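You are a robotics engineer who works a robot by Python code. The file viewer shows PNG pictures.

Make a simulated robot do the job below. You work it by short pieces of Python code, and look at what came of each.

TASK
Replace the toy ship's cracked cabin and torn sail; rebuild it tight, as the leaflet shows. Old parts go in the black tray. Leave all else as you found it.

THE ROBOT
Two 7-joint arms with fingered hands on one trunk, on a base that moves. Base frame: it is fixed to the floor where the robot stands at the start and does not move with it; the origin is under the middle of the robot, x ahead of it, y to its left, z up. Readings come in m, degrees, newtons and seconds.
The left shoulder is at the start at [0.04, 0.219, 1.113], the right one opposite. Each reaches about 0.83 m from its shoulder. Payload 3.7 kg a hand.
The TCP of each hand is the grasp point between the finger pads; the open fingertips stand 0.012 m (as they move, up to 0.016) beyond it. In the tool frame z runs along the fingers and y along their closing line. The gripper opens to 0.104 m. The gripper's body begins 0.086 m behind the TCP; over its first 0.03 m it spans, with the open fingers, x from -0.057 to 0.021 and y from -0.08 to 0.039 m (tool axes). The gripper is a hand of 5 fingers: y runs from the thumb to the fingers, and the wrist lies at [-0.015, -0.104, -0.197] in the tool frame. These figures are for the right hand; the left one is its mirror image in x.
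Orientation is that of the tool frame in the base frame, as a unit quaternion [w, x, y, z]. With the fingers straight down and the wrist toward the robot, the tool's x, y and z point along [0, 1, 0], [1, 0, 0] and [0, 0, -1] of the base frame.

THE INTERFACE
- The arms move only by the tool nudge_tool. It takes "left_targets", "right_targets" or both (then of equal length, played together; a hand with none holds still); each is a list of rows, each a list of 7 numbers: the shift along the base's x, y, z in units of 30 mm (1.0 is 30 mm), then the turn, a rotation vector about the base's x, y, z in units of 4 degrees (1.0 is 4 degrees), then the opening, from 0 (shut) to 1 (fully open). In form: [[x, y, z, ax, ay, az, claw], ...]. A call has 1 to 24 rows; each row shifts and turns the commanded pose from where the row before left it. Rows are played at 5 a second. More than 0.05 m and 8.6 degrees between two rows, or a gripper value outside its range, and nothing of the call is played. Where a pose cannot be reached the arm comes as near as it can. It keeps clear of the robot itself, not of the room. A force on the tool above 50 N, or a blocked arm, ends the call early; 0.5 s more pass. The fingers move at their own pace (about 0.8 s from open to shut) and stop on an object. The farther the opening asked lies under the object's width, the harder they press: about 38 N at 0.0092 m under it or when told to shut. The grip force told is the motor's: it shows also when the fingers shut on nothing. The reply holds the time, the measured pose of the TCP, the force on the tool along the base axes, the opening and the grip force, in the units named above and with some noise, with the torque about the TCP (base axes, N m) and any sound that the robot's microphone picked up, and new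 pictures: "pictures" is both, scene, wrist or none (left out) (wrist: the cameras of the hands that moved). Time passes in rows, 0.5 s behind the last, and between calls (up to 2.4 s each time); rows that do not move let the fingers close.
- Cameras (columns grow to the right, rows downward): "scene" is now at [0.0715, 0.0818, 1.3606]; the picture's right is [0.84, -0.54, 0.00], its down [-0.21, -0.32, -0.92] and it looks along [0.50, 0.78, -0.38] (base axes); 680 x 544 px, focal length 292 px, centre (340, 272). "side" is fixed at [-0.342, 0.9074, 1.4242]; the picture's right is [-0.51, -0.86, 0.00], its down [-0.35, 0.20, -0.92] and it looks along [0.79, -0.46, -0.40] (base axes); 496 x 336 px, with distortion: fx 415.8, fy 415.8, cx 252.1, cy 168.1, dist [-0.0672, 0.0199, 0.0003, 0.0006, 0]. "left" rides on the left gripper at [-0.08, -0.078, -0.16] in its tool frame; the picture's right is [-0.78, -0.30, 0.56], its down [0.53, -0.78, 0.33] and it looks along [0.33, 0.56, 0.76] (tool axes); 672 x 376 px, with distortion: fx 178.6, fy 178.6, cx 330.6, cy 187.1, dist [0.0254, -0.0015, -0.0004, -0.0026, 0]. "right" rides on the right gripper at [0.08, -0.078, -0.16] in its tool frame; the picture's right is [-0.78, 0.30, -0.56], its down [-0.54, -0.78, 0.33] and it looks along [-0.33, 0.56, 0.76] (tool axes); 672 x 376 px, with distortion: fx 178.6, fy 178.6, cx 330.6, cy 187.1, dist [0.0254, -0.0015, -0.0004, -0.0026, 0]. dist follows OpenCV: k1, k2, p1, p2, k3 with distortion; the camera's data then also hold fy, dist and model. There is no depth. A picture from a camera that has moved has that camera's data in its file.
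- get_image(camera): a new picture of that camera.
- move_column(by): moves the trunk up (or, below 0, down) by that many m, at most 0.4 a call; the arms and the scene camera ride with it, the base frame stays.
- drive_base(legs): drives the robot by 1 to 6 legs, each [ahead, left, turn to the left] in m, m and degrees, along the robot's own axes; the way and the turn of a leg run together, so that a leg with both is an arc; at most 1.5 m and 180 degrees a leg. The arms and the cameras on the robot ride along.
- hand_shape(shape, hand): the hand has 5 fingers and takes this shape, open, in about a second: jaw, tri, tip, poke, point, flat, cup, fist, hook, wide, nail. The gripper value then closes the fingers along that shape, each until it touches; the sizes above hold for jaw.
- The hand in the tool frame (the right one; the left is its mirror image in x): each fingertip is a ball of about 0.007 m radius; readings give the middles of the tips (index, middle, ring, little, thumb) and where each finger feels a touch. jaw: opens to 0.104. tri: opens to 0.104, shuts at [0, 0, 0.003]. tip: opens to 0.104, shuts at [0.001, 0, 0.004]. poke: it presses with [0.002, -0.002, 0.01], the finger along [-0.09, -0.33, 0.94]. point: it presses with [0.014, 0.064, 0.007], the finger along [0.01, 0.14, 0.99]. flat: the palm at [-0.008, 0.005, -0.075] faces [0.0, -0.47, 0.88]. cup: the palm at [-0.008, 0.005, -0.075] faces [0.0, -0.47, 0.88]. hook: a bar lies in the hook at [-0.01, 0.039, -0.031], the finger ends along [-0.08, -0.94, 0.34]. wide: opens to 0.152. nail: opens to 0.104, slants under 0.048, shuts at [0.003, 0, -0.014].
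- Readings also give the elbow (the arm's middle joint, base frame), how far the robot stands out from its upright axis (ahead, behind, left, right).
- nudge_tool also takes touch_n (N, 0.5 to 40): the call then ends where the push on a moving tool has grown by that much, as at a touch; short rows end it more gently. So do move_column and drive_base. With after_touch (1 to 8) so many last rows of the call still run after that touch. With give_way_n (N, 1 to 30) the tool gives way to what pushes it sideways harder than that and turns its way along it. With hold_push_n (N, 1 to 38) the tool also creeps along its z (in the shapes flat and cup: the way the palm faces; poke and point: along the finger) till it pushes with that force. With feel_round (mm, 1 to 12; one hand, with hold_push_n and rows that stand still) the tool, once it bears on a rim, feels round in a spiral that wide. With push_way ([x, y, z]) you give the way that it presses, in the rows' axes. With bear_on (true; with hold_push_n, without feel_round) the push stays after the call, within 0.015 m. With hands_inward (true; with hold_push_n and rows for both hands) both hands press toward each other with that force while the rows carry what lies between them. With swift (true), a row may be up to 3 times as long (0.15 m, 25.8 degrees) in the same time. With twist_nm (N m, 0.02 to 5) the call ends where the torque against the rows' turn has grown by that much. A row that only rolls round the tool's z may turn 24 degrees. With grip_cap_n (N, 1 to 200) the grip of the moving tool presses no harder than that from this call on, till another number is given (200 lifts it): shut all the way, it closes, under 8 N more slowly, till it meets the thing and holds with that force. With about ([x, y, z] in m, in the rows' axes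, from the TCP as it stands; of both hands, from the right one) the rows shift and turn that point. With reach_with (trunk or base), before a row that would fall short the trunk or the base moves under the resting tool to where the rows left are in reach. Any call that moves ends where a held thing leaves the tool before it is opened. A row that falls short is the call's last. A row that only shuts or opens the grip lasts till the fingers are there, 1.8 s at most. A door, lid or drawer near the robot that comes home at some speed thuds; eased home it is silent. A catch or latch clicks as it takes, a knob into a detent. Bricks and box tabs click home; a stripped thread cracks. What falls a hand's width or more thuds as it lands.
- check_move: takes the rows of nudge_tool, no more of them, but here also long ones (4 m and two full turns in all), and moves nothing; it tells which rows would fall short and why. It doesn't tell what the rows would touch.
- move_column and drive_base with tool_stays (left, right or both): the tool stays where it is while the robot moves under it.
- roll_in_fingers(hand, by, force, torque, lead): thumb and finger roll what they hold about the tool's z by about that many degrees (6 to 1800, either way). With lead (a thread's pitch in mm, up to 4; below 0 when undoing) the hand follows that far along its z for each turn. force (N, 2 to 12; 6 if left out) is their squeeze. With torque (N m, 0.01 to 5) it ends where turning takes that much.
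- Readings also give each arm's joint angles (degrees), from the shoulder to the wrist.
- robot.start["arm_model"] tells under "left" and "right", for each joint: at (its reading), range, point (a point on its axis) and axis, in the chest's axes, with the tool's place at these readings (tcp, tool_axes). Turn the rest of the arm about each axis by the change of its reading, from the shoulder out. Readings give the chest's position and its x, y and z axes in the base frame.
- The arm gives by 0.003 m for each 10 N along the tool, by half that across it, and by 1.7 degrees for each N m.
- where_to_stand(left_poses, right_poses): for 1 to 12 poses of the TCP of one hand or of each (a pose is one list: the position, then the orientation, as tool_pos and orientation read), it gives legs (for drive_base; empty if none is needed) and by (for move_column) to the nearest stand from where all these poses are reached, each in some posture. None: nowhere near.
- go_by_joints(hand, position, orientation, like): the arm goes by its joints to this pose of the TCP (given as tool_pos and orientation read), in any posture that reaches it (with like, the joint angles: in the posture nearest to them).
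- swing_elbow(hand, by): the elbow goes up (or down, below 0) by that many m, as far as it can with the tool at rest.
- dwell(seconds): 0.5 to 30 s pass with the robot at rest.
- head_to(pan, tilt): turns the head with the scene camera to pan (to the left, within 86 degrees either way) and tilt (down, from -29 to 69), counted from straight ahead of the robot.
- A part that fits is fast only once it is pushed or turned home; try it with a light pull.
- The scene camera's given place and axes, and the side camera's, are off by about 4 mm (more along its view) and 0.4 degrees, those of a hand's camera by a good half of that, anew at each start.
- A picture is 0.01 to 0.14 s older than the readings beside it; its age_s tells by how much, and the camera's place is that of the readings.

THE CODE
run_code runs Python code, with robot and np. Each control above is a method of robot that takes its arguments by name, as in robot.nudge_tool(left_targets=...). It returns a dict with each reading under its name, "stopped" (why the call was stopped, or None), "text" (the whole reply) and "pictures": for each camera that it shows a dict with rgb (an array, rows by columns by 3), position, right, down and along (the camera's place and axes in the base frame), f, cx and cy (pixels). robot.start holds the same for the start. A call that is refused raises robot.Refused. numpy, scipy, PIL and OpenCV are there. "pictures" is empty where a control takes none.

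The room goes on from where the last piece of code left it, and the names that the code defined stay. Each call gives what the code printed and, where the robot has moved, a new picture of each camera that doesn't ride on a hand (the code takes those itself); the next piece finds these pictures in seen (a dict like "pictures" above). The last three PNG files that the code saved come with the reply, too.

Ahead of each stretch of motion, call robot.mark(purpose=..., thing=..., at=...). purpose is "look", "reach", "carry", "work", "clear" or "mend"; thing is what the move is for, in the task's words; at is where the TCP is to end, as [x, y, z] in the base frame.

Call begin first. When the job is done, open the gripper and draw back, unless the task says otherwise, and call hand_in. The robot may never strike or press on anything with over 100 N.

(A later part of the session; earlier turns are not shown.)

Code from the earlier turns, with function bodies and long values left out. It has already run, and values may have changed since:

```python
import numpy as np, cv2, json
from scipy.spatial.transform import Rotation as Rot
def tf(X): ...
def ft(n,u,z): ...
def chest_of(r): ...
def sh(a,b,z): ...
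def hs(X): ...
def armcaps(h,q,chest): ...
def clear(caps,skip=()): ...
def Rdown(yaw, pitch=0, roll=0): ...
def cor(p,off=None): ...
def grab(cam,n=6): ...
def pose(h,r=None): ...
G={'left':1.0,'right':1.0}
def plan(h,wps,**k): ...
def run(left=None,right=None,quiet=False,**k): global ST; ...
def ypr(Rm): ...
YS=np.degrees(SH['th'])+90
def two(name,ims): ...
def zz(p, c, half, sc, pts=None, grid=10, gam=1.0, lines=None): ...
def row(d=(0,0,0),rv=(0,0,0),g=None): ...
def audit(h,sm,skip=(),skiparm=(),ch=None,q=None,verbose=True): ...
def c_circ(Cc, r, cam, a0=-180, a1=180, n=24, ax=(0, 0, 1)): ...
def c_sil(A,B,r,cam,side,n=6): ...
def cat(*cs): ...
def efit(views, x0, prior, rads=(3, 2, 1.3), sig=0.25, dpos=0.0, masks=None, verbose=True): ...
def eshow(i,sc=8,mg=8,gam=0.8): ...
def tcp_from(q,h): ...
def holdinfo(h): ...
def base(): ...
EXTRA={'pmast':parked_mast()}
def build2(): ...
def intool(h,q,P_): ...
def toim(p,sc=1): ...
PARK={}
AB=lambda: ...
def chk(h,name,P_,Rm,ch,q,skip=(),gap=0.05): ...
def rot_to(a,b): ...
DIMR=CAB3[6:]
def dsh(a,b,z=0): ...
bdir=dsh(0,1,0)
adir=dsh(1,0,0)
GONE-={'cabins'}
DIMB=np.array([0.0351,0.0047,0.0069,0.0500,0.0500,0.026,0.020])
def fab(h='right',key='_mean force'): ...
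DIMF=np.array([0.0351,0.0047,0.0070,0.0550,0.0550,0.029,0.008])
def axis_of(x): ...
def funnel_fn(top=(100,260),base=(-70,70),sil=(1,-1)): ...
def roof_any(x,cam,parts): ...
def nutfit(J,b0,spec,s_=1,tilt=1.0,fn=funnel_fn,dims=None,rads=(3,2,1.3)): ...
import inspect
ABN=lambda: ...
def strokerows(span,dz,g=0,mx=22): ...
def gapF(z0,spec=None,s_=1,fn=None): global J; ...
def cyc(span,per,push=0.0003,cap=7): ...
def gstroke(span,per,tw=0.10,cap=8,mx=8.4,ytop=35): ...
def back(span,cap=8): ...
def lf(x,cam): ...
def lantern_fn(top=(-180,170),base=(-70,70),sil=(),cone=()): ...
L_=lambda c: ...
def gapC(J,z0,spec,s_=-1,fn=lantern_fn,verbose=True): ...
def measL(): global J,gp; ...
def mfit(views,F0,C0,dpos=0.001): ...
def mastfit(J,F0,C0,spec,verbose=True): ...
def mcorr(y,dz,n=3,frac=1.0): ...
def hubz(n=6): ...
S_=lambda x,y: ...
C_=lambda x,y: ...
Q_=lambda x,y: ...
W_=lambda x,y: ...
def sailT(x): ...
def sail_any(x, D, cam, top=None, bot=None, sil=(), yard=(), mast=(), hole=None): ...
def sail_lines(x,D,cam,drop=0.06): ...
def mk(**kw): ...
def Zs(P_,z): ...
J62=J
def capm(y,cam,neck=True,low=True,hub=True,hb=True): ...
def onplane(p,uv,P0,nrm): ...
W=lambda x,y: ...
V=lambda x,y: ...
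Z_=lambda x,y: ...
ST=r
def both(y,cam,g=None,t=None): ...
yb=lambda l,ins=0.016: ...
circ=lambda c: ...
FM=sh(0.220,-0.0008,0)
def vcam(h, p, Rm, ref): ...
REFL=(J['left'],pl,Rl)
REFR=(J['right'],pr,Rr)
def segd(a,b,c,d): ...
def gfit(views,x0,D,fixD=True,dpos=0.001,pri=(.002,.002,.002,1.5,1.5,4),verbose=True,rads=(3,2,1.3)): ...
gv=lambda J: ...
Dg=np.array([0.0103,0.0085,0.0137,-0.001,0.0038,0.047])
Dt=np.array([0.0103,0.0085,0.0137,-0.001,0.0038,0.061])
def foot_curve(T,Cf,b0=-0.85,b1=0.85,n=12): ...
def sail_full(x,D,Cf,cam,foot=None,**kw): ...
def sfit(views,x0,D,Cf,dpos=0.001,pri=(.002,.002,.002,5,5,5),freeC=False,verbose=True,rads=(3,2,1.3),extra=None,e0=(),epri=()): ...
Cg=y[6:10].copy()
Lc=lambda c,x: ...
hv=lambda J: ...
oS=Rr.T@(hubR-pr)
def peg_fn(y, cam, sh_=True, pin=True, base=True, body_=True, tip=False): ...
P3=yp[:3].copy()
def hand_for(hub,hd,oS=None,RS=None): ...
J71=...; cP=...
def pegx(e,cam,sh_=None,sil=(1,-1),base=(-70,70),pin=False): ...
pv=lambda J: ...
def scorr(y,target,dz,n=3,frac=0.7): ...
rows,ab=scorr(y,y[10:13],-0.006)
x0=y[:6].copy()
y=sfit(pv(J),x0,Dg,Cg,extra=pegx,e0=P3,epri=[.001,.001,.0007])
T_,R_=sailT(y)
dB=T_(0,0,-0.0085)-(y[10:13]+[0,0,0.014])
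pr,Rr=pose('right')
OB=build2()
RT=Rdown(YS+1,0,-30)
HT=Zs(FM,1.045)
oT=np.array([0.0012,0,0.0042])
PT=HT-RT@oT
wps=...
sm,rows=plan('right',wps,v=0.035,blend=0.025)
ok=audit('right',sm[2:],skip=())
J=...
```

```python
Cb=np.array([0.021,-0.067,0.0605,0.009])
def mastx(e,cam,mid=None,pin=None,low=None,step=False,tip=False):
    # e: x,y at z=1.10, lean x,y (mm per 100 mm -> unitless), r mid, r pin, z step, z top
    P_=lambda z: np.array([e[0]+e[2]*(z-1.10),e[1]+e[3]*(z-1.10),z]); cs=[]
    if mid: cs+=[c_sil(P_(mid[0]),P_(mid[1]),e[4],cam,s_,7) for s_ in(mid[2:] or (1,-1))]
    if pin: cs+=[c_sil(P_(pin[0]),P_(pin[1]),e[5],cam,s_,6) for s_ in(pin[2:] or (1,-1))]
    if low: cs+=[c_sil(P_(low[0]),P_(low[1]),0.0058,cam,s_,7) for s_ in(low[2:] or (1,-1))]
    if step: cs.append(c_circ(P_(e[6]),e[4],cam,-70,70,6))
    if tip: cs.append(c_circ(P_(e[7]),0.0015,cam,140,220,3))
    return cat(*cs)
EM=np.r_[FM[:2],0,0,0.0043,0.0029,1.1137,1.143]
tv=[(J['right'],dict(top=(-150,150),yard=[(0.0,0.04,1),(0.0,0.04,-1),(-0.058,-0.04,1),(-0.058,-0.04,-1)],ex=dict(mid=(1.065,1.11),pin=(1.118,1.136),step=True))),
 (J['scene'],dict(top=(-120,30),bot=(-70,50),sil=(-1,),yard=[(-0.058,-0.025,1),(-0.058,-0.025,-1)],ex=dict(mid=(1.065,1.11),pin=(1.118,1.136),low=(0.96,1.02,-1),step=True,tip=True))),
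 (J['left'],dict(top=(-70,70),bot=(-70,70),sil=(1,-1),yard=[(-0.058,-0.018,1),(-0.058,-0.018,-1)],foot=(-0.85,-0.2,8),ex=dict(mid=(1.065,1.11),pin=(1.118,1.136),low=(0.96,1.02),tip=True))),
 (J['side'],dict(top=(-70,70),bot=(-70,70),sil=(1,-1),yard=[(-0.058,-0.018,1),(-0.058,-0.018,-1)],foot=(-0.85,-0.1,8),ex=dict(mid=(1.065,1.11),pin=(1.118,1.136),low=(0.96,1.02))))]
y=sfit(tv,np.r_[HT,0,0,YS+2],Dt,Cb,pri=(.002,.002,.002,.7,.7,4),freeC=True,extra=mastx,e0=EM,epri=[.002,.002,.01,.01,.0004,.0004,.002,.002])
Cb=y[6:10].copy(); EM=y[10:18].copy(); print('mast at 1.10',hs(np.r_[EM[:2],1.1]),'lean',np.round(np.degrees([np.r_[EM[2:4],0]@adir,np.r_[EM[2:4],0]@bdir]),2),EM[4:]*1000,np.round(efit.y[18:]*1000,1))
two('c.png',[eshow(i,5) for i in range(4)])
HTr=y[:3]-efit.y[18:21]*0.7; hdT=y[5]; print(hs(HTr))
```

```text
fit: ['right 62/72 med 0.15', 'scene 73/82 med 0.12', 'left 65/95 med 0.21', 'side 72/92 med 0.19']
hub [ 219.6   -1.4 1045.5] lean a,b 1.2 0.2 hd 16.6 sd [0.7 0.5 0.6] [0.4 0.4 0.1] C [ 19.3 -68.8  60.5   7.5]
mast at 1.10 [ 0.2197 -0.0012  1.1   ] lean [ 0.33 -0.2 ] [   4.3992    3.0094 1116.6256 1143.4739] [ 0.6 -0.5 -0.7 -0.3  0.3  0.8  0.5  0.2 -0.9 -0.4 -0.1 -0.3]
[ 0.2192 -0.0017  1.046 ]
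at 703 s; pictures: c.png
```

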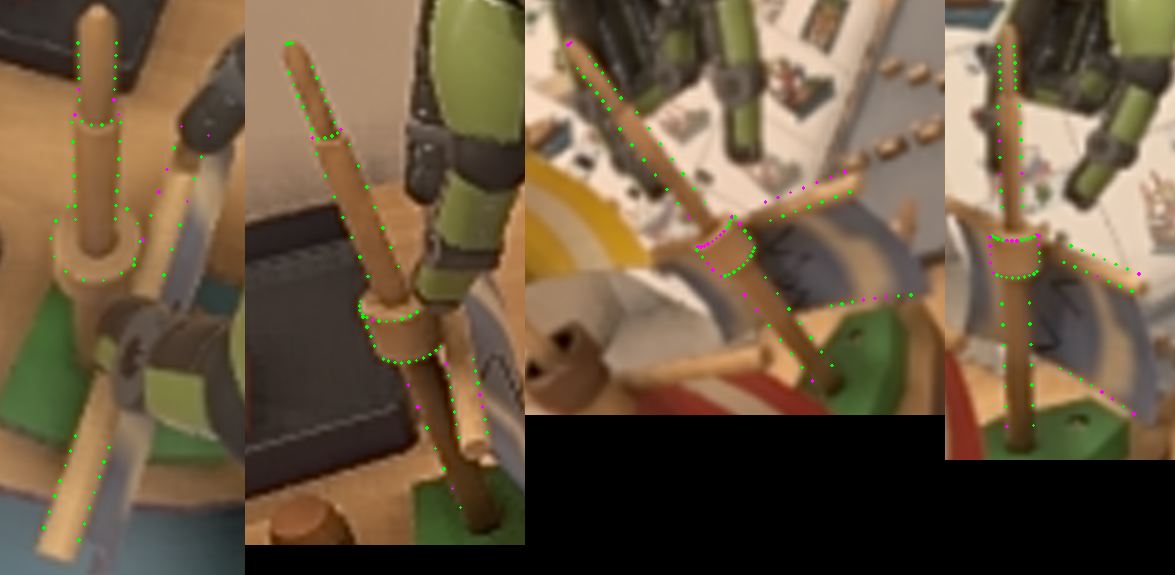

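```python
RT=Rdown(hdT,0,-30); oT=np.array([0.0012,0,0.0042]); PT=HTr-RT@oT
sm,rows=plan('right',[(PT+dsh(0.003,0,0.014),RT,0.33,0.010),(PT,RT,0.33,0.006)],blend=0.005,ease=1.5)
r=run(right=rows,touch_n=2.5)
def cam_pose(h,pic):
    # tool pose that belongs to an averaged hand-camera picture (less noisy than one reading)
    ref=REFR if h=='right' else REFL
    Rc=np.array([pic['right'],pic['down'],pic['along']]).T; U,_,Vt=np.linalg.svd(Rc); Rc=U@Vt
    m=1 if h=='right' else -1
    Rt=Rc@CAMR[h].T; return np.array(pic['position'])-Rt@CAMP[h],Rt
CAMR={};CAMP={}
for h in('right','left'):
    Rs=[];Ps=[]
    for k in range(12):
        g_=robot.get_image(camera=h); pic=g_['pictures'][h]
        if h+'_tool_pos' not in g_: break
        q_=g_[h+'_orientation']; Rt=Rot.from_quat([q_[1],q_[2],q_[3],q_[0]]).as_matrix()
        Rs.append(Rt.T@np.array([pic['right'],pic['down'],pic['along']]).T); Ps.append(Rt.T@(np.array(pic['position'])-g_[h+'_tool_pos']))
    print(h,len(Rs),list(g_.keys())[:6])
    if Rs: CAMR[h]=np.mean(Rs,0); CAMP[h]=np.mean(Ps,0); print(CAMP[h],np.std(Ps,0))
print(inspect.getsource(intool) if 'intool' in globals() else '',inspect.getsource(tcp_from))
```

```text
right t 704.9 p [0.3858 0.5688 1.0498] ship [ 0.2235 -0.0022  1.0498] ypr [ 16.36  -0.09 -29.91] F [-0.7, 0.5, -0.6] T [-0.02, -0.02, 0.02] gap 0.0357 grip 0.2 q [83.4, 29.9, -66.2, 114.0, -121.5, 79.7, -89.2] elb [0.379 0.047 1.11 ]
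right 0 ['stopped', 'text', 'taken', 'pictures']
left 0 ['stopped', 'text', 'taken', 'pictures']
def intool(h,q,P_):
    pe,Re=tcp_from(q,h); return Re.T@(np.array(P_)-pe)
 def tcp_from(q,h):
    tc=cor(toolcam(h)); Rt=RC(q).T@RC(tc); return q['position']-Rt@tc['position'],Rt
at 705 s; pictures: scene, side
```

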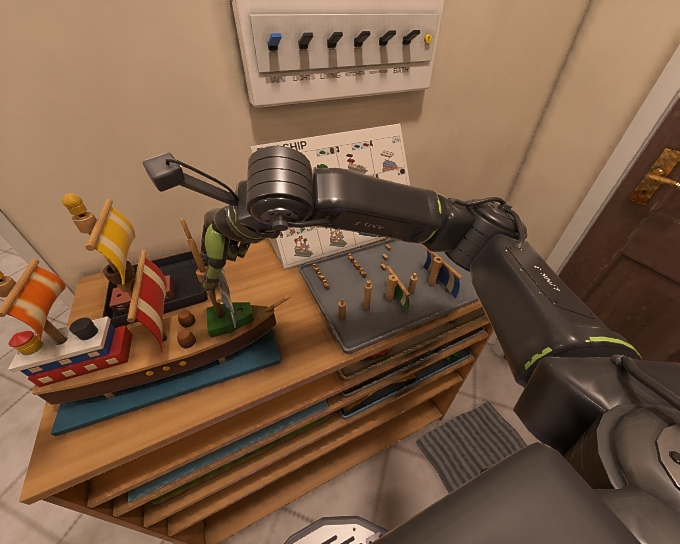

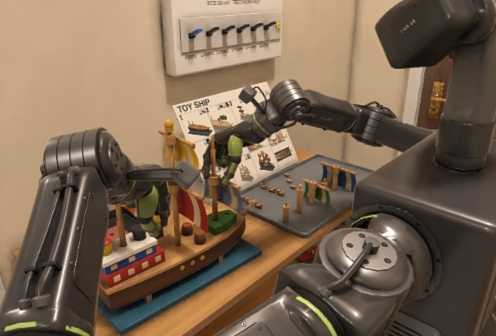

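```python
J={c:grab(c,5) for c in('scene','left','right','side')}
def hub_in_tool(pic,x0,D,Cf,z_sd=0.0008,kw=None):
    y=sfit([(pic,kw or dict(top=(-150,150)))],x0,D,Cf,dpos=0,pri=(.002,.002,z_sd,.3,.3,.1),verbose=False)
    return intool('right',cor(pic),y[:3]),y
o_,y_=hub_in_tool(J['right'],np.r_[HTr,0,0,hdT],Dt,Cb); print('hub in tool',o_); im0=eshow(0,8)
pr,Rr=pose('right'); d=o_-oT; d[2]*=0.5; d=np.clip(d,-0.002,0.002); print(d)
run(right=[row(Rr@d,g=0.3),row(g=0),row(g=0),row(g=0),row(g=0)],grip_cap_n=9); holdinfo('right')
t=ST.get('right_touch')
if t and t[0] and t[4]:
    robot.mark(purpose='carry',thing='torn sail',at=[float(v) for v in ft(0.775,0.49,0.93)])
    r=run(right=[row((0,0,z),g=0) for z in(0.002,0.004,0.005,0.005,0.005,0.005,0.004)],touch_n=3); holdinfo('right')
Ja=J; J={c:grab(c,5) for c in('scene','left','right','side')}
cM=sh(0.222,0,1.09)
two('a.png',[im0]+[zz(j['side'],cM,(25,48),8,grid=10,gam=0.8) for j in(Ja,J)]+[zz(J['right'],sh(0.222,0,1.08),(40,48),8,grid=0,gam=0.8)])
```

```text
hub in tool [ 0.0008 -0.0007  0.004 ]
[-0.0004 -0.0007 -0.0001]
right t 707.1 p [0.3859 0.5688 1.0499] ship [ 0.2235 -0.0021  1.0499] ypr [ 16.36  -0.09 -29.91] F [-0.3, -0.3, -0.1] T [-0.03, -0.03, -0.01] gap 0.0203 grip 8.3 q [83.4, 29.9, -66.2, 114.0, -121.5, 79.7, -89.2] elb [0.379 0.047 1.11 ]
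  tips [[-0.0001, 0.0173, 0.0031], [-0.008, -0.0032, -0.0553], [-0.0002, -0.0141, 0.0022]] touch [[0.0008, 0.0116, 0.0039], None, None, None, [0.001, -0.0087, 0.0026]] meanF [-0.08, -0.19, 0.15]
right t 709.0 p [0.3854 0.5692 1.0803] ship [ 0.223  -0.0025  1.0803] ypr [ 16.36  -0.09 -29.91] F [-0.9, -0.5, 0.2] T [0.03, -0.02, -0.01] gap 0.0192 grip 9.1 q [86.9, 29.0, -64.2, 112.3, -117.7, 82.0, -90.1] elb [0.383 0.051 1.125]
  tips [[0.0015, 0.0172, 0.0026], [-0.0078, -0.0027, -0.0581], [0.0009, -0.0141, 0.0027]] touch [[0.0023, 0.0119, 0.0037], None, None, None, [0.0025, -0.0085, 0.0029]] meanF None
side box (188, 111) sc 8
side box (188, 111) sc 8
right box (285, 171) sc 8
at 709 s; pictures: scene, side, a.png
```

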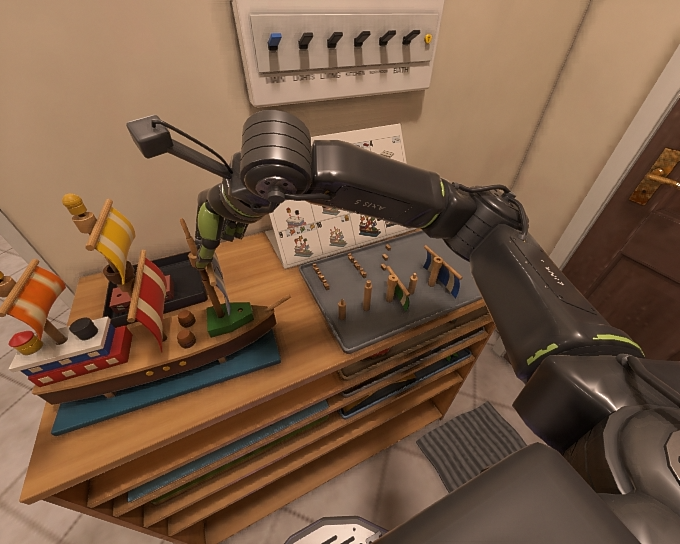

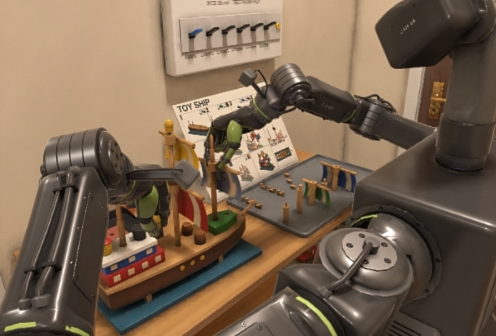

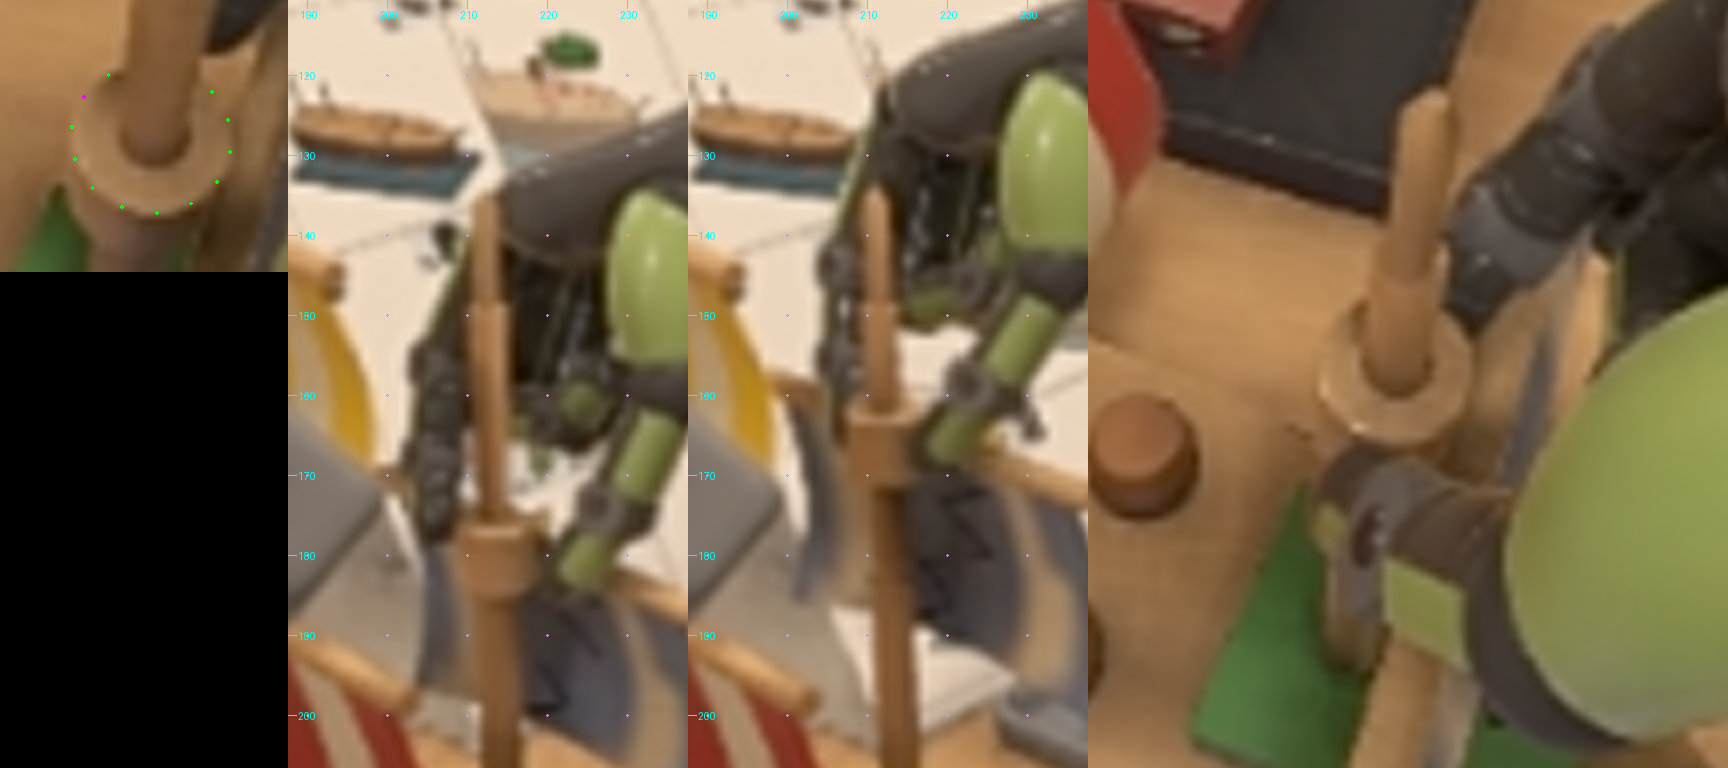

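```python
print(DIMF,DIMB,DIMR, tf(OB['oldcab'][:,:3].mean(0)),OB['oldcab'][:,2].max(),OB['oldcab'][0])
tr=[ft(n_,u_,0.877) for n_,u_ in((0.694,0.458),(0.872,0.458),(0.872,0.659),(0.694,0.659),(0.694,0.458))]
trin=[ft(n_,u_,0.856) for n_,u_ in((0.70,0.464),(0.866,0.464),(0.866,0.653),(0.70,0.653),(0.70,0.464))]
cb=[ft(n_,u_,0.884) for n_,u_ in((0.736,0.524),(0.794,0.524),(0.794,0.642),(0.736,0.642),(0.736,0.524))]
dens=lambda L:np.vstack([np.linspace(L[i],L[i+1],8) for i in range(len(L)-1)])
cTr=ft(0.78,0.52,0.87)
two('b.png',[zz(pp,cTr,(65,45),6,grid=10,gam=0.6,lines=[dens(tr),dens(trin),dens(cb)]) for pp in(J62['right'],J71['scene'])])
ch=chest_of(ST); q0=np.array([88,-3,-93,34,-93,41,-131.])
print(base(),tf(ch[0]))
for n_,u_,z_,yw,pt,rl in((0.772,0.493,0.925,18,0,-30),(0.772,0.505,0.921,18,0,-20),(0.768,0.508,0.922,28,0,-20),(0.768,0.515,0.92,35,0,-18),(0.768,0.505,0.925,18,8,-20),(0.768,0.51,0.925,28,8,-18)):
    R_=Rdown(yw,pt,rl); chk('right',str((u_,yw,pt,rl)),ft(n_,u_,z_)-R_@oT,R_,ch,q0,('bluesail',),gap=0.035)
```

```text
[0.0351 0.0047 0.007  0.055  0.055  0.029  0.008 ] [0.0351 0.0047 0.0069 0.05   0.0545 0.026  0.02  ] [0.0351 0.0046 0.0068 0.0499 0.0677 0.0289 0.025 ] [0.7663 0.5849 0.881 ] 0.881 [0.5596 0.858  0.881  0.    ]
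right box (143, 14) sc 6
scene box (108, 233) sc 6
[ 0.0642  0.4118 17.2   ] [0.0614 0.4139 1.1329]
  (0.493, 18, 0, -30) [  86   -5  -91   28  -91   40 -137] err 0.000 minmargin J2 17 (0.055, 'fore2', 'foremast') (0.041, 'middle', 'blacktray') [0.41 0.24 1.11]
  (0.505, 18, 0, -20) [  87  -15  -95   16  -91   45 -141] err 0.008 minmargin J2 7 (0.014, 'fore2', 'foremast') (0.038, 'index', 'oldcab') [0.4  0.29 1.12]
  (0.508, 28, 0, -20) [  86  -13  -89   16  -87   46 -157] err 0.018 minmargin J2 9 (0.028, 'fore2', 'foremast') (0.036, 'middle', 'oldcab') [0.4  0.28 1.11]
  (0.515, 35, 0, -18) [  85  -13  -87   17  -86   48 -162] err 0.035 minmargin J7 9 (0.028, 'fore2', 'foremast') (0.031, 'middle', 'oldcab') [0.4  0.28 1.11]
  (0.505, 18, 8, -20) [  91   -6 -104   38 -107   40 -113] err 0.000 minmargin J2 16 (0.011, 'fore2', 'foremast') (0.022, 'cam', 'main') [0.41 0.24 1.13]
  (0.51, 28, 8, -18) [  88   -8  -97   31  -98   38 -138] err 0.000 minmargin J2 15 (0.022, 'fore2', 'foremast') (0.017, 'cam', 'main') [0.41 0.25 1.12]
at 709 s; pictures: b.png
```

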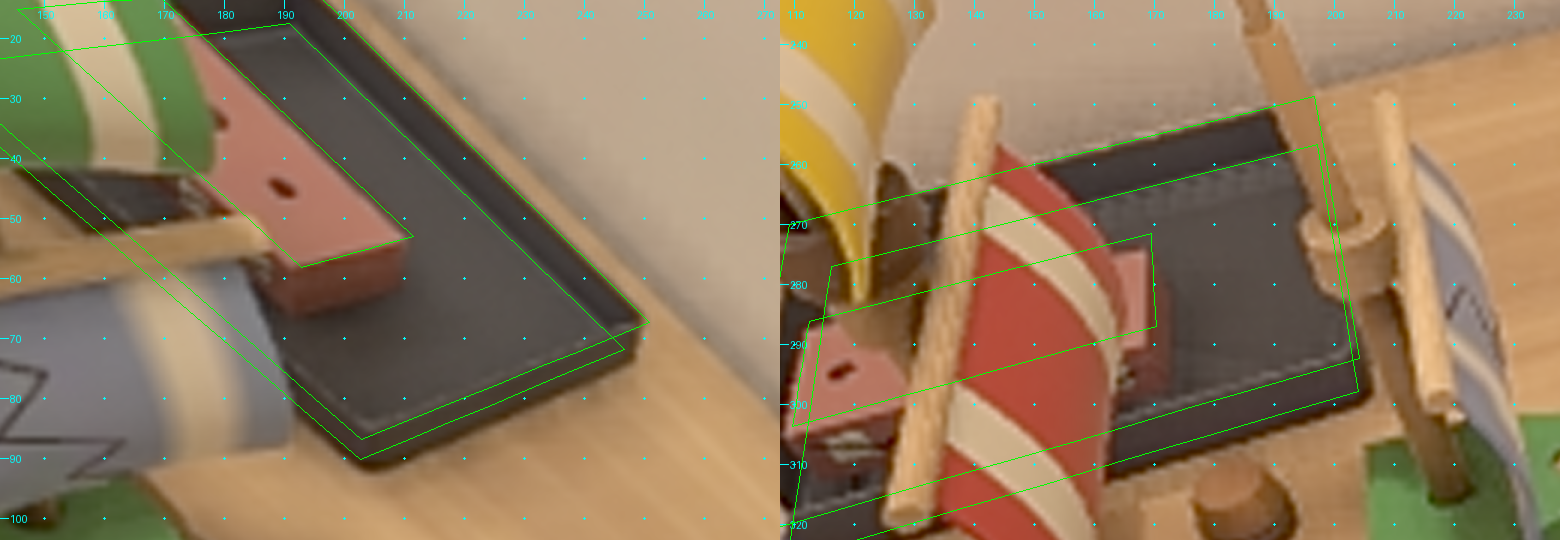

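```python
pr,Rr=pose('right')
rows=[row(dsh(0.0005,-0.0006,0.003),g=0),row(dsh(0.0005,-0.0006,0.005),g=0)]+[row((0,0,0.005),g=0)]*15+[row((0,0,0.003),g=0)]
r=run(right=rows,touch_n=2.5); holdinfo('right')
Ja=J; J={c:grab(c,5) for c in('scene','left','right','side')}; J73=J
cM=sh(0.222,0,1.12)
two('a.png',[zz(J['side'],cM,(35,48),8,grid=10,gam=0.8),zz(J['left'],cM,(45,48),8,grid=0,gam=0.8),zz(J['right'],sh(0.222,0,1.16),(40,48),8,grid=0,gam=0.8)])
```

```text
right t 713.0 p [0.3846 0.5689 1.1664] ship [ 0.2231 -0.0033  1.1664] ypr [ 16.36  -0.09 -29.91] F [-0.4, 0.6, 0.3] T [-0.02, -0.02, -0.02] gap 0.0193 grip 9.5 q [96.8, 25.5, -59.4, 104.3, -108.6, 88.1, -93.5] elb [0.386 0.064 1.18 ]
  tips [[0.0015, 0.0172, 0.0026], [-0.0078, -0.0027, -0.0581], [0.0009, -0.0141, 0.0027]] touch [[0.0022, 0.0128, 0.0042], None, None, None, [0.0021, -0.0087, 0.0031]] meanF None
side box (177, 98) sc 8
left box (274, 46) sc 8
right box (284, 172) sc 8
at 713 s; pictures: scene, side, a.png
```

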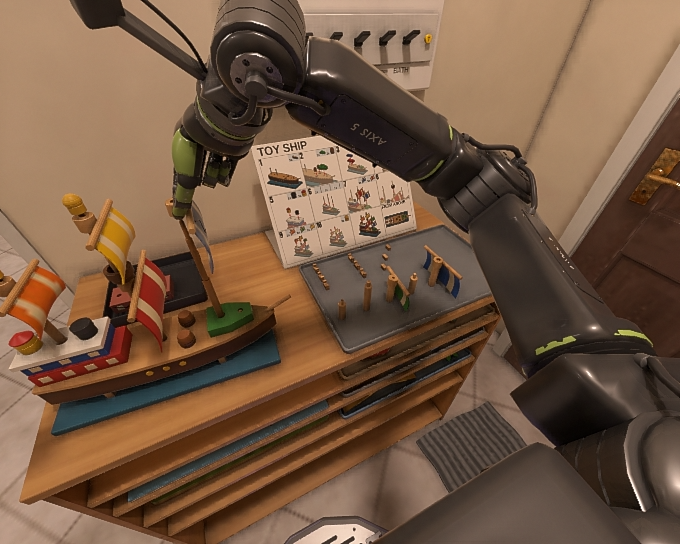

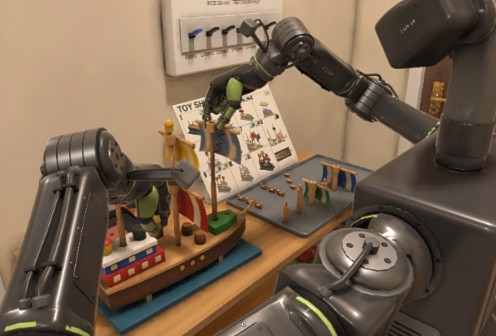

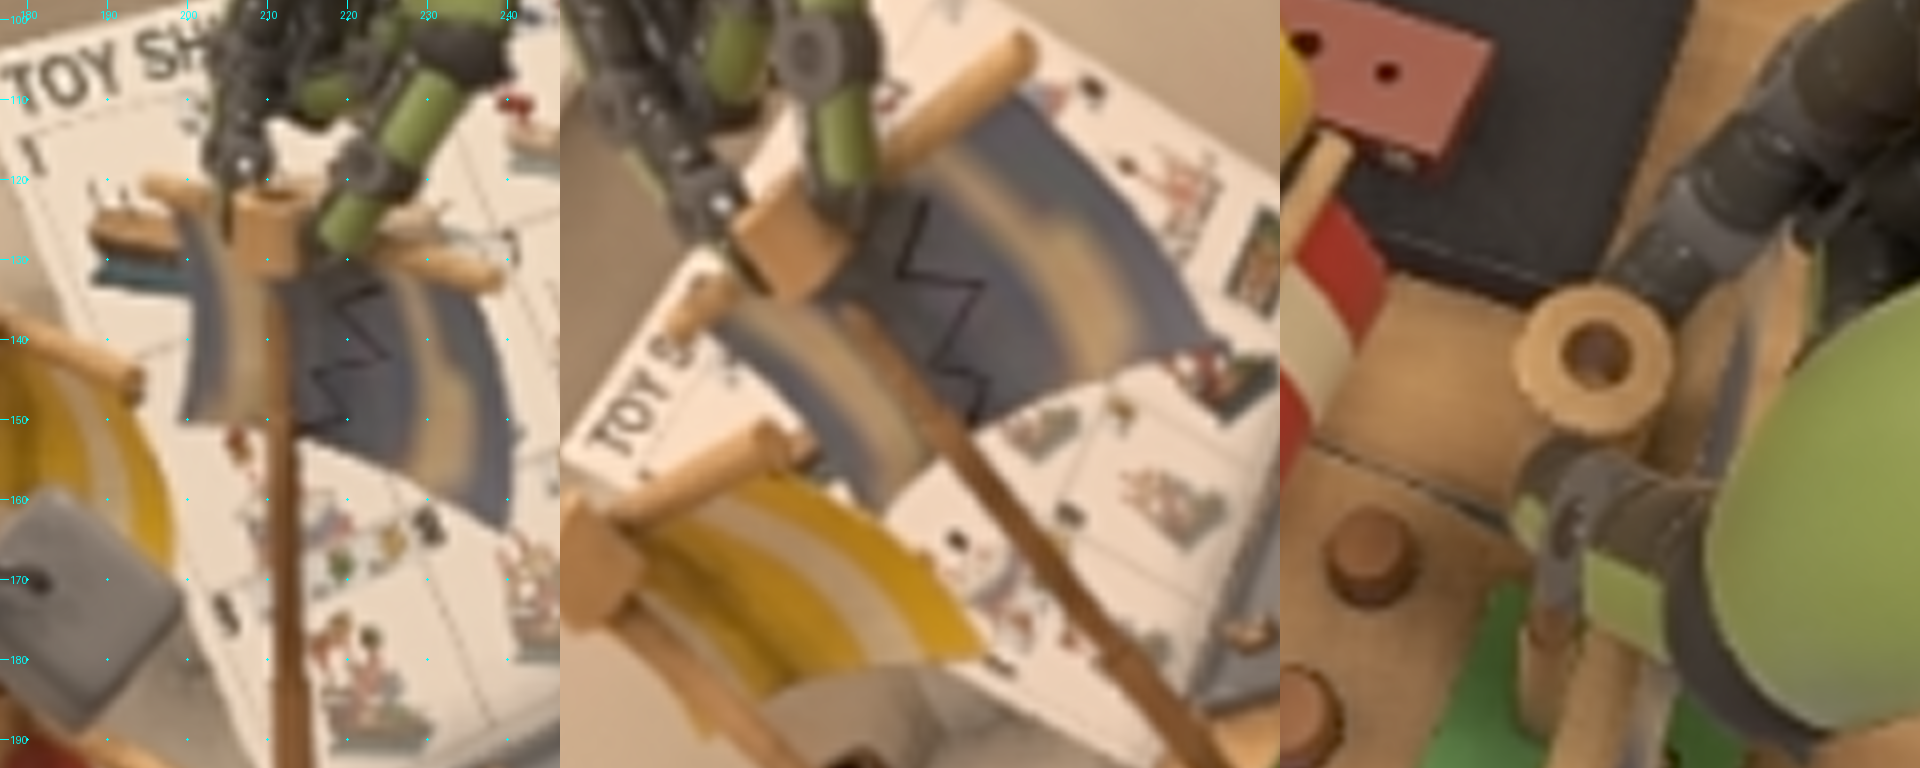

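```python
pr,Rr=pose('right')
bv=lambda J:[(J['right'],dict(top=(-180,170),hole=0.005,yard=[(-0.058,-0.04,1),(-0.058,-0.04,-1)])),
 (J['scene'],dict(yard=[(-0.058,-0.02,1),(-0.058,-0.02,-1)])),
 (J['left'],dict(bot=(-70,50),sil=(-1,),yard=[(-0.058,-0.028,1),(-0.058,-0.028,-1)],foot=(-0.85,-0.1,8))),
 (J['side'],dict(bot=(-70,20),yard=[(-0.058,-0.03,1),(-0.058,-0.03,-1),(0.035,0.058,1),(0.035,0.058,-1)],foot=(-0.85,-0.1,8)))]
y=sfit(bv(J),np.r_[pr+Rr@np.array([0.002,0.0015,0.004]),0,0,15],Dt,Cb); two('b.png',[eshow(i,6) for i in range(4)])
oS=intool('right',efit.cams[0],y[:3]); RS_=Rr.T@sailT(y)[1]; print(oS)
GONE.add('bluesail'); OB=build2()
def sailpts(p,R_,D=Dt,Cf=Cb):
    H=p+R_@oS; A=R_@RS_; L=[(D[2],b,0) for b in np.linspace(-D[5],D[5],13)]+[(a,b,z) for a,z in((0.021,-0.018),(0.027,-0.04),(Cf[0],Cf[1])) for b in np.linspace(-Cf[2],Cf[2],13)]
    return H+np.array(L)@A.T
def sail_audit(sm,skip=(),D=Dt,Cf=Cb):
    best=(9,)
    for i,(p,R_,g) in enumerate(sm):
        P_=sailpts(p,R_,D,Cf)
        for k,O in OB.items():
            if k in skip: continue
            d=(np.linalg.norm(P_[:,None]-O[None,:,:3],axis=2)-O[None,:,3]).min()-0.003
            if d<best[0]: best=(round(float(d),3),k,i)
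    return best
PT1,RT1=hand_for(ft(0.770,0.4935,0.856+0.0688+0.030),18); print(ypr(RT1))
wps=[(pr+dsh(0.022,0.012,0.008),Rr,0,0.02),(ft(0.66,0.395,1.13),RT1,0),(ft(0.755,0.455,1.04),RT1,0),(PT1+[0,0,0.025],RT1,0,0.025),(PT1,RT1,0,0.015)]
sm,rows=plan('right',wps,v=0.03,blend=0.025); ok=audit('right',sm[1:]); print(ok,sail_audit(sm[1:]))
dn_=[row((0,0,-0.01),g=0)]*3+[row(ft(0,0.008,-0.0035)-ft(0,0,0),g=0)]*2
print(len(rows),robot.check_move(right_targets=(rows+dn_)[:24])['text'][:400])
```

```text
fit: ['right 37/38 med 0.11', 'scene 7/14 med 0.11', 'left 34/36 med 0.23', 'side 23/46 med 0.25']
hub [ 219.1   -0.  1162.4] lean a,b 4.2 0.7 hd 18.3 sd [0.8 0.5 0.6] [0.3 0.3 0.1] C [ 19.3 -68.8  60.5   7.5]
[0.0022 0.0022 0.0059]
[ 16.05   0.47 -25.68]
right 16 rows; hand (0.016, 'thumb', 'foremast', 0) arm (0.041, 'fore2', 'foremast', 13) ikerr 0.0000 q [  84   -6  -70   33 -118   52 -132] margin [73 17 77 31 46 27 40] elbow [0.41 0.24 1.11]
True (0.011, 'blacktray', 15)
17 every row is in reach
right fingertips at the last pose, as now bent (base frame): [[0.591, 0.723, 0.919], [0.581, 0.684, 0.97], [0.584, 0.666, 0.969], [0.588, 0.653, 0.968], [0.561, 0.714, 0.919]]
at 713 s; pictures: scene, side, b.png
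```

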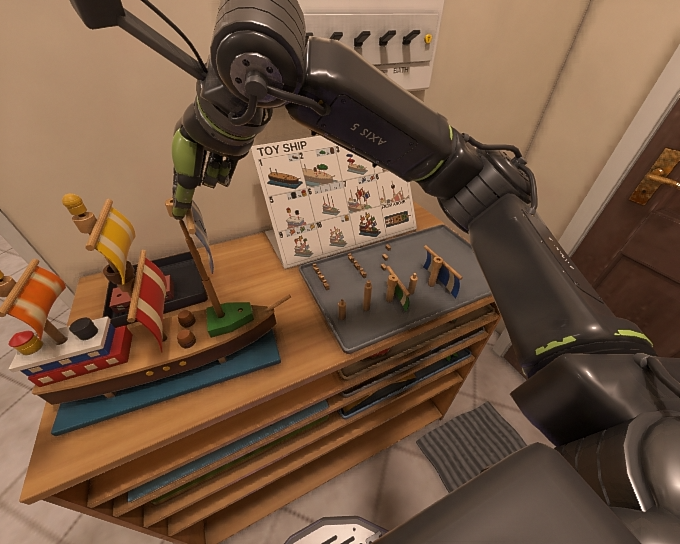

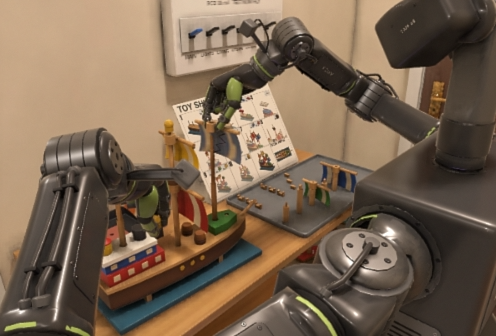

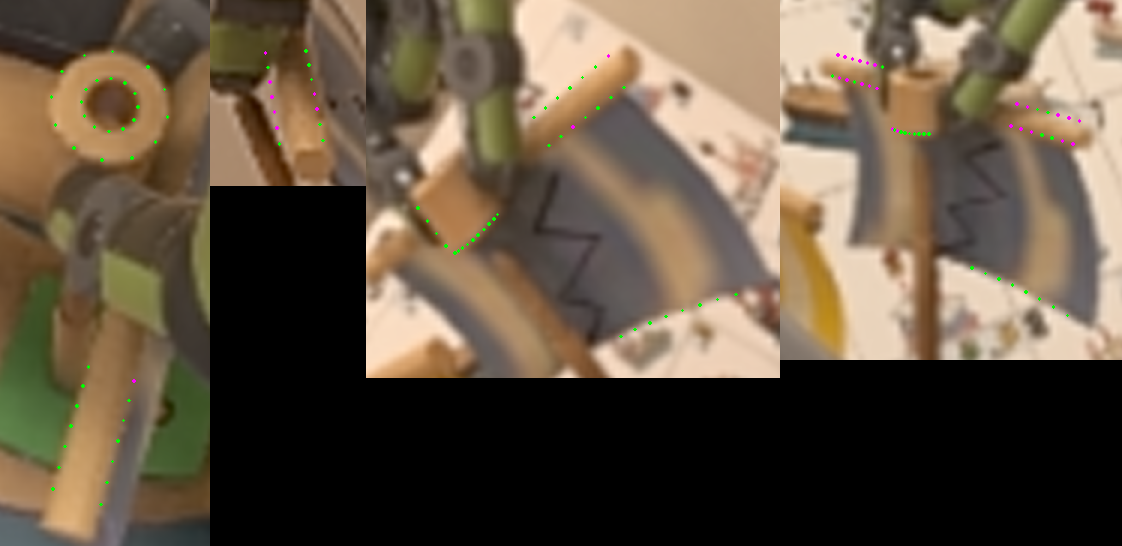

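```python
r=run(right=rows,grip_cap_n=8); holdinfo('right')
J={c:grab(c,5) for c in('scene','left','right','side')}; J74=J
pr,Rr=pose('right'); cS=pr-[0,0,0.04]
x0=np.r_[pr+Rr@oS,0,0,18]
Lc=lambda c,x: sail_lines(x,Dt,J[c]['position'])+[foot_curve(sailT(x)[0],Cb,-1,1,15)[0],dens(tr),dens(trin)]
two('a.png',[zz(J['scene'],cS,(50,45),8,grid=0,gam=0.7,lines=Lc('scene',x0)),zz(J['right'],cS,(65,45),8,grid=0,gam=0.7,lines=Lc('right',x0))])
toim(J['right'],2).save('b.png')
print(clear(armcaps('right',np.array(ST['right_joint angles']),chest_of(ST))))
```

```text
right t 716.8 p [0.5803 0.7028 0.957 ] ship [0.1404 0.2189 0.957 ] ypr [ 16.45   0.61 -25.82] F [-0.2, 0.5, -0.5] T [0.01, 0.03, 0.0] gap 0.0192 grip 7.6 q [86.7, -3.6, -79.6, 35.5, -109.3, 49.4, -129.2] elb [0.414 0.228 1.116]
  tips [[-0.0003, 0.0162, 0.0031], [-0.0081, -0.0035, -0.0595], [-0.0004, -0.0137, 0.0035]] touch [[0.001, 0.0126, 0.0045], None, None, None, [0.0011, -0.0092, 0.0029]] meanF None
scene box (131, 217) sc 8
right box (255, 188) sc 8
(0.047, 'fore2', 'foremast')
at 717 s; pictures: scene, side, a.png, b.png
```

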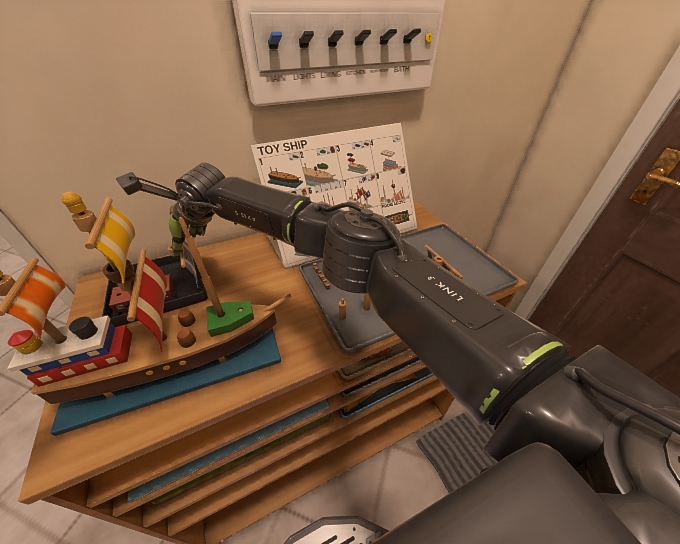

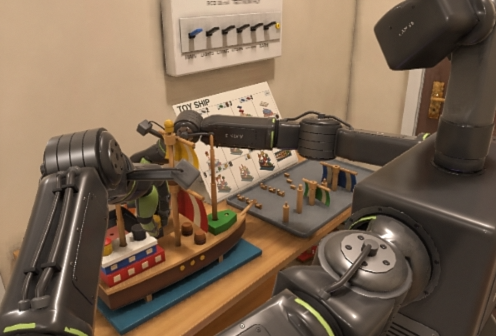

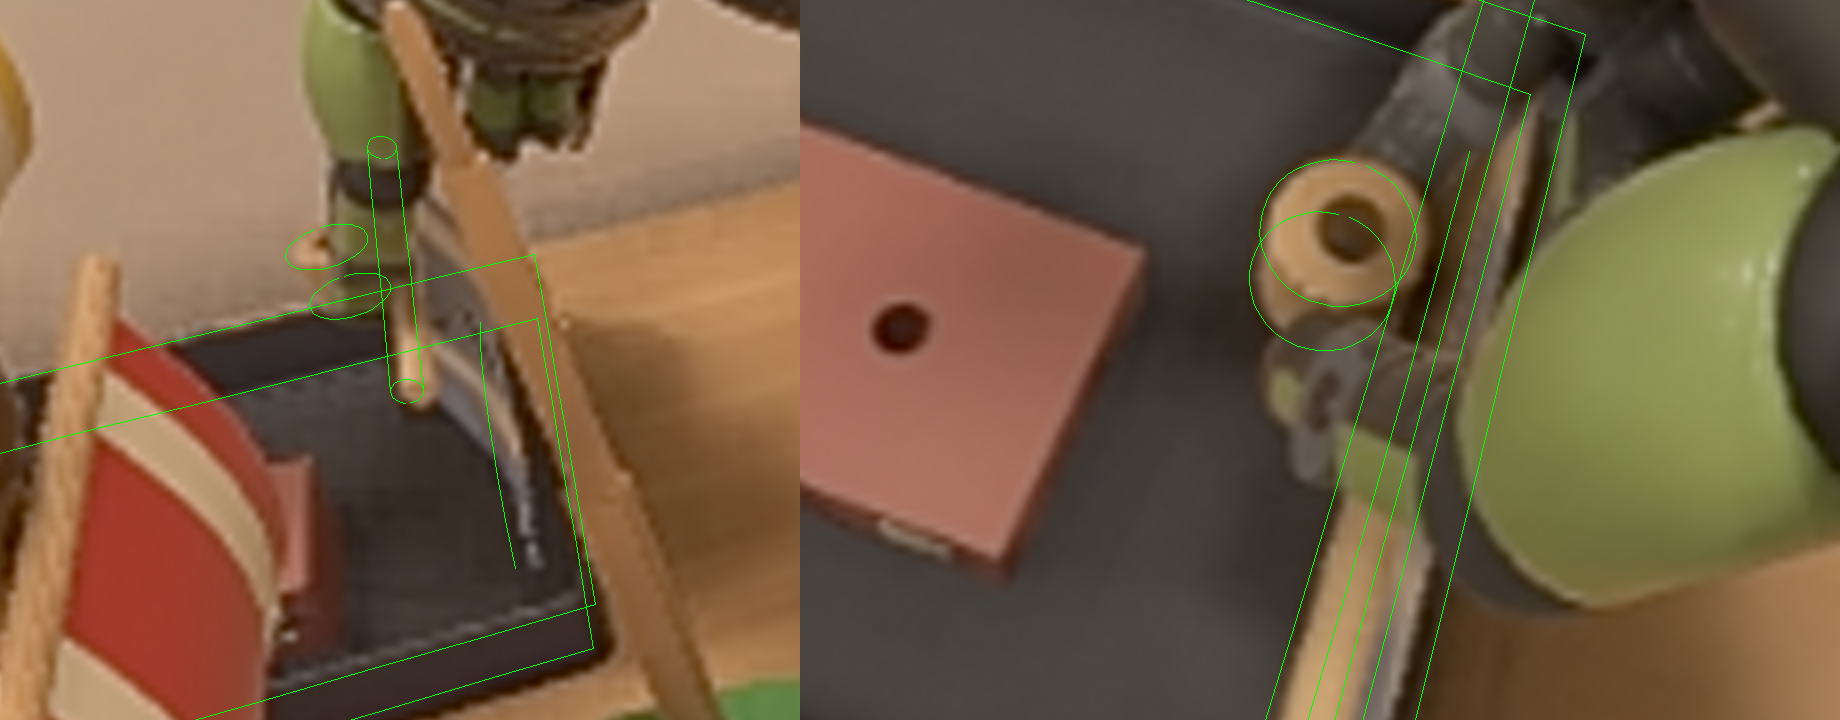

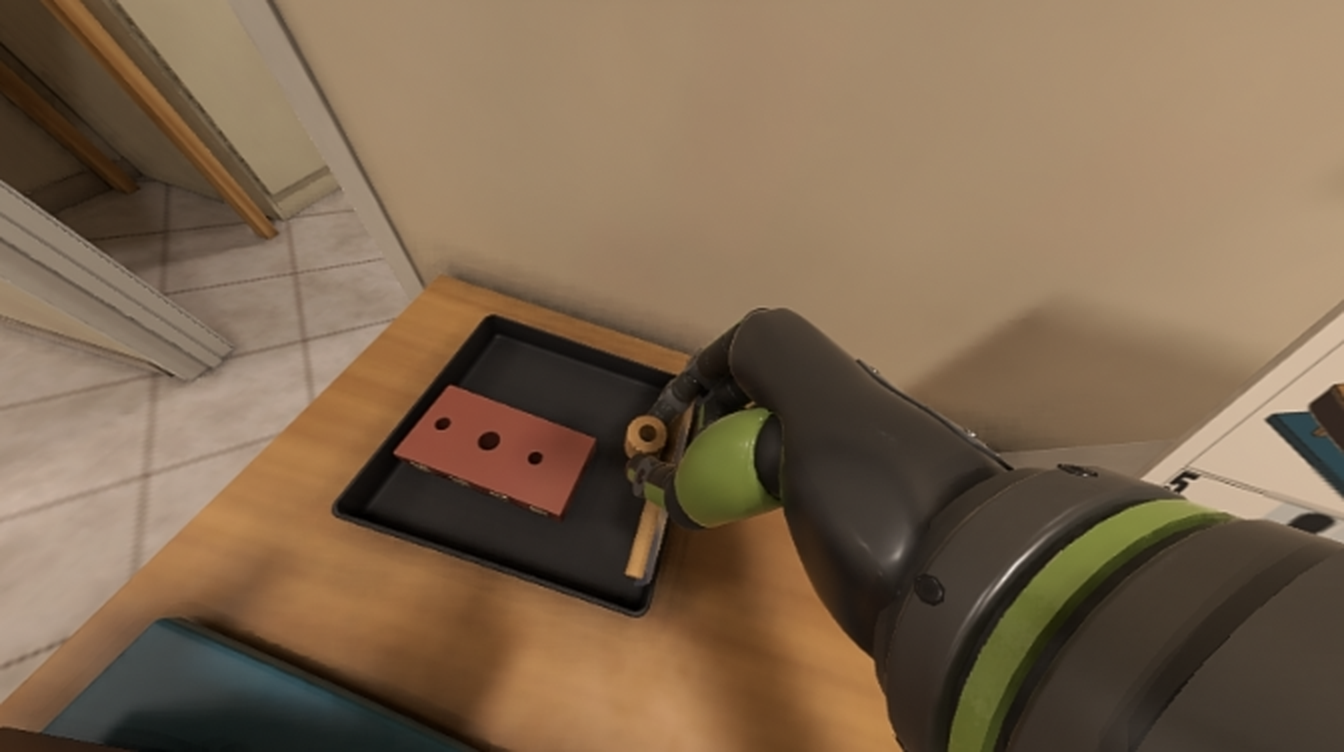

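```python
U=ft(0,1,0)-ft(0,0,0); N=ft(1,0,0)-ft(0,0,0); Z=np.array([0,0,1.])
rows=[row(U*0.0015-Z*0.004,g=0),row(U*0.0015-Z*0.005,g=0),row(U*0.001-Z*0.005,g=0),row(-Z*0.005,g=0)]+[row(-Z*0.002,g=0)]*8
r=run(right=rows,touch_n=1.8,grip_cap_n=6); holdinfo('right')
J={c:grab(c,5) for c in('scene','right')}
pr,Rr=pose('right'); cS=pr-[0,0,0.03]; print(tf(pr+Rr@oS))
two('c.png',[zz(J['scene'],cS,(50,45),8,grid=0,gam=0.7),zz(J['right'],cS,(65,55),6.5,grid=0,gam=0.7)])
print(clear(armcaps('right',np.array(ST['right_joint angles']),chest_of(ST))))
```

```text
right t 719.7 p [0.579  0.7037 0.9279] ship [0.1392 0.2179 0.9279] ypr [ 16.39   0.57 -25.69] F [0.1, -0.2, 0.6] T [0.01, 0.01, -0.01] gap 0.0198 grip 5.9 q [83.9, -4.7, -80.6, 33.7, -110.1, 46.4, -129.4] elb [0.413 0.231 1.102]
  STOPPED: stopped in row 12 (right hand): the force on the tool changed by as much as was asked; the commanded pose now lies on the row's line, as far along as the tool got
  extra {'stopped in row 12 (right hand)': "the force on the tool changed by as much as was asked; the commanded pose now lies on the row's line, as far along as the tool got"}
  tips [[-0.0001, 0.0169, 0.0024], [-0.0081, -0.0035, -0.0595], [0.0002, -0.0137, 0.0019]] touch [[0.001, 0.0127, 0.0042], None, None, None, [0.0012, -0.0095, 0.0024]] meanF None
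[0.7696 0.4962 0.9236]
scene box (133, 224) sc 8
right box (257, 176) sc 6.5
(0.043, 'fore2', 'foremast')
at 720 s; pictures: scene, side, c.png
```

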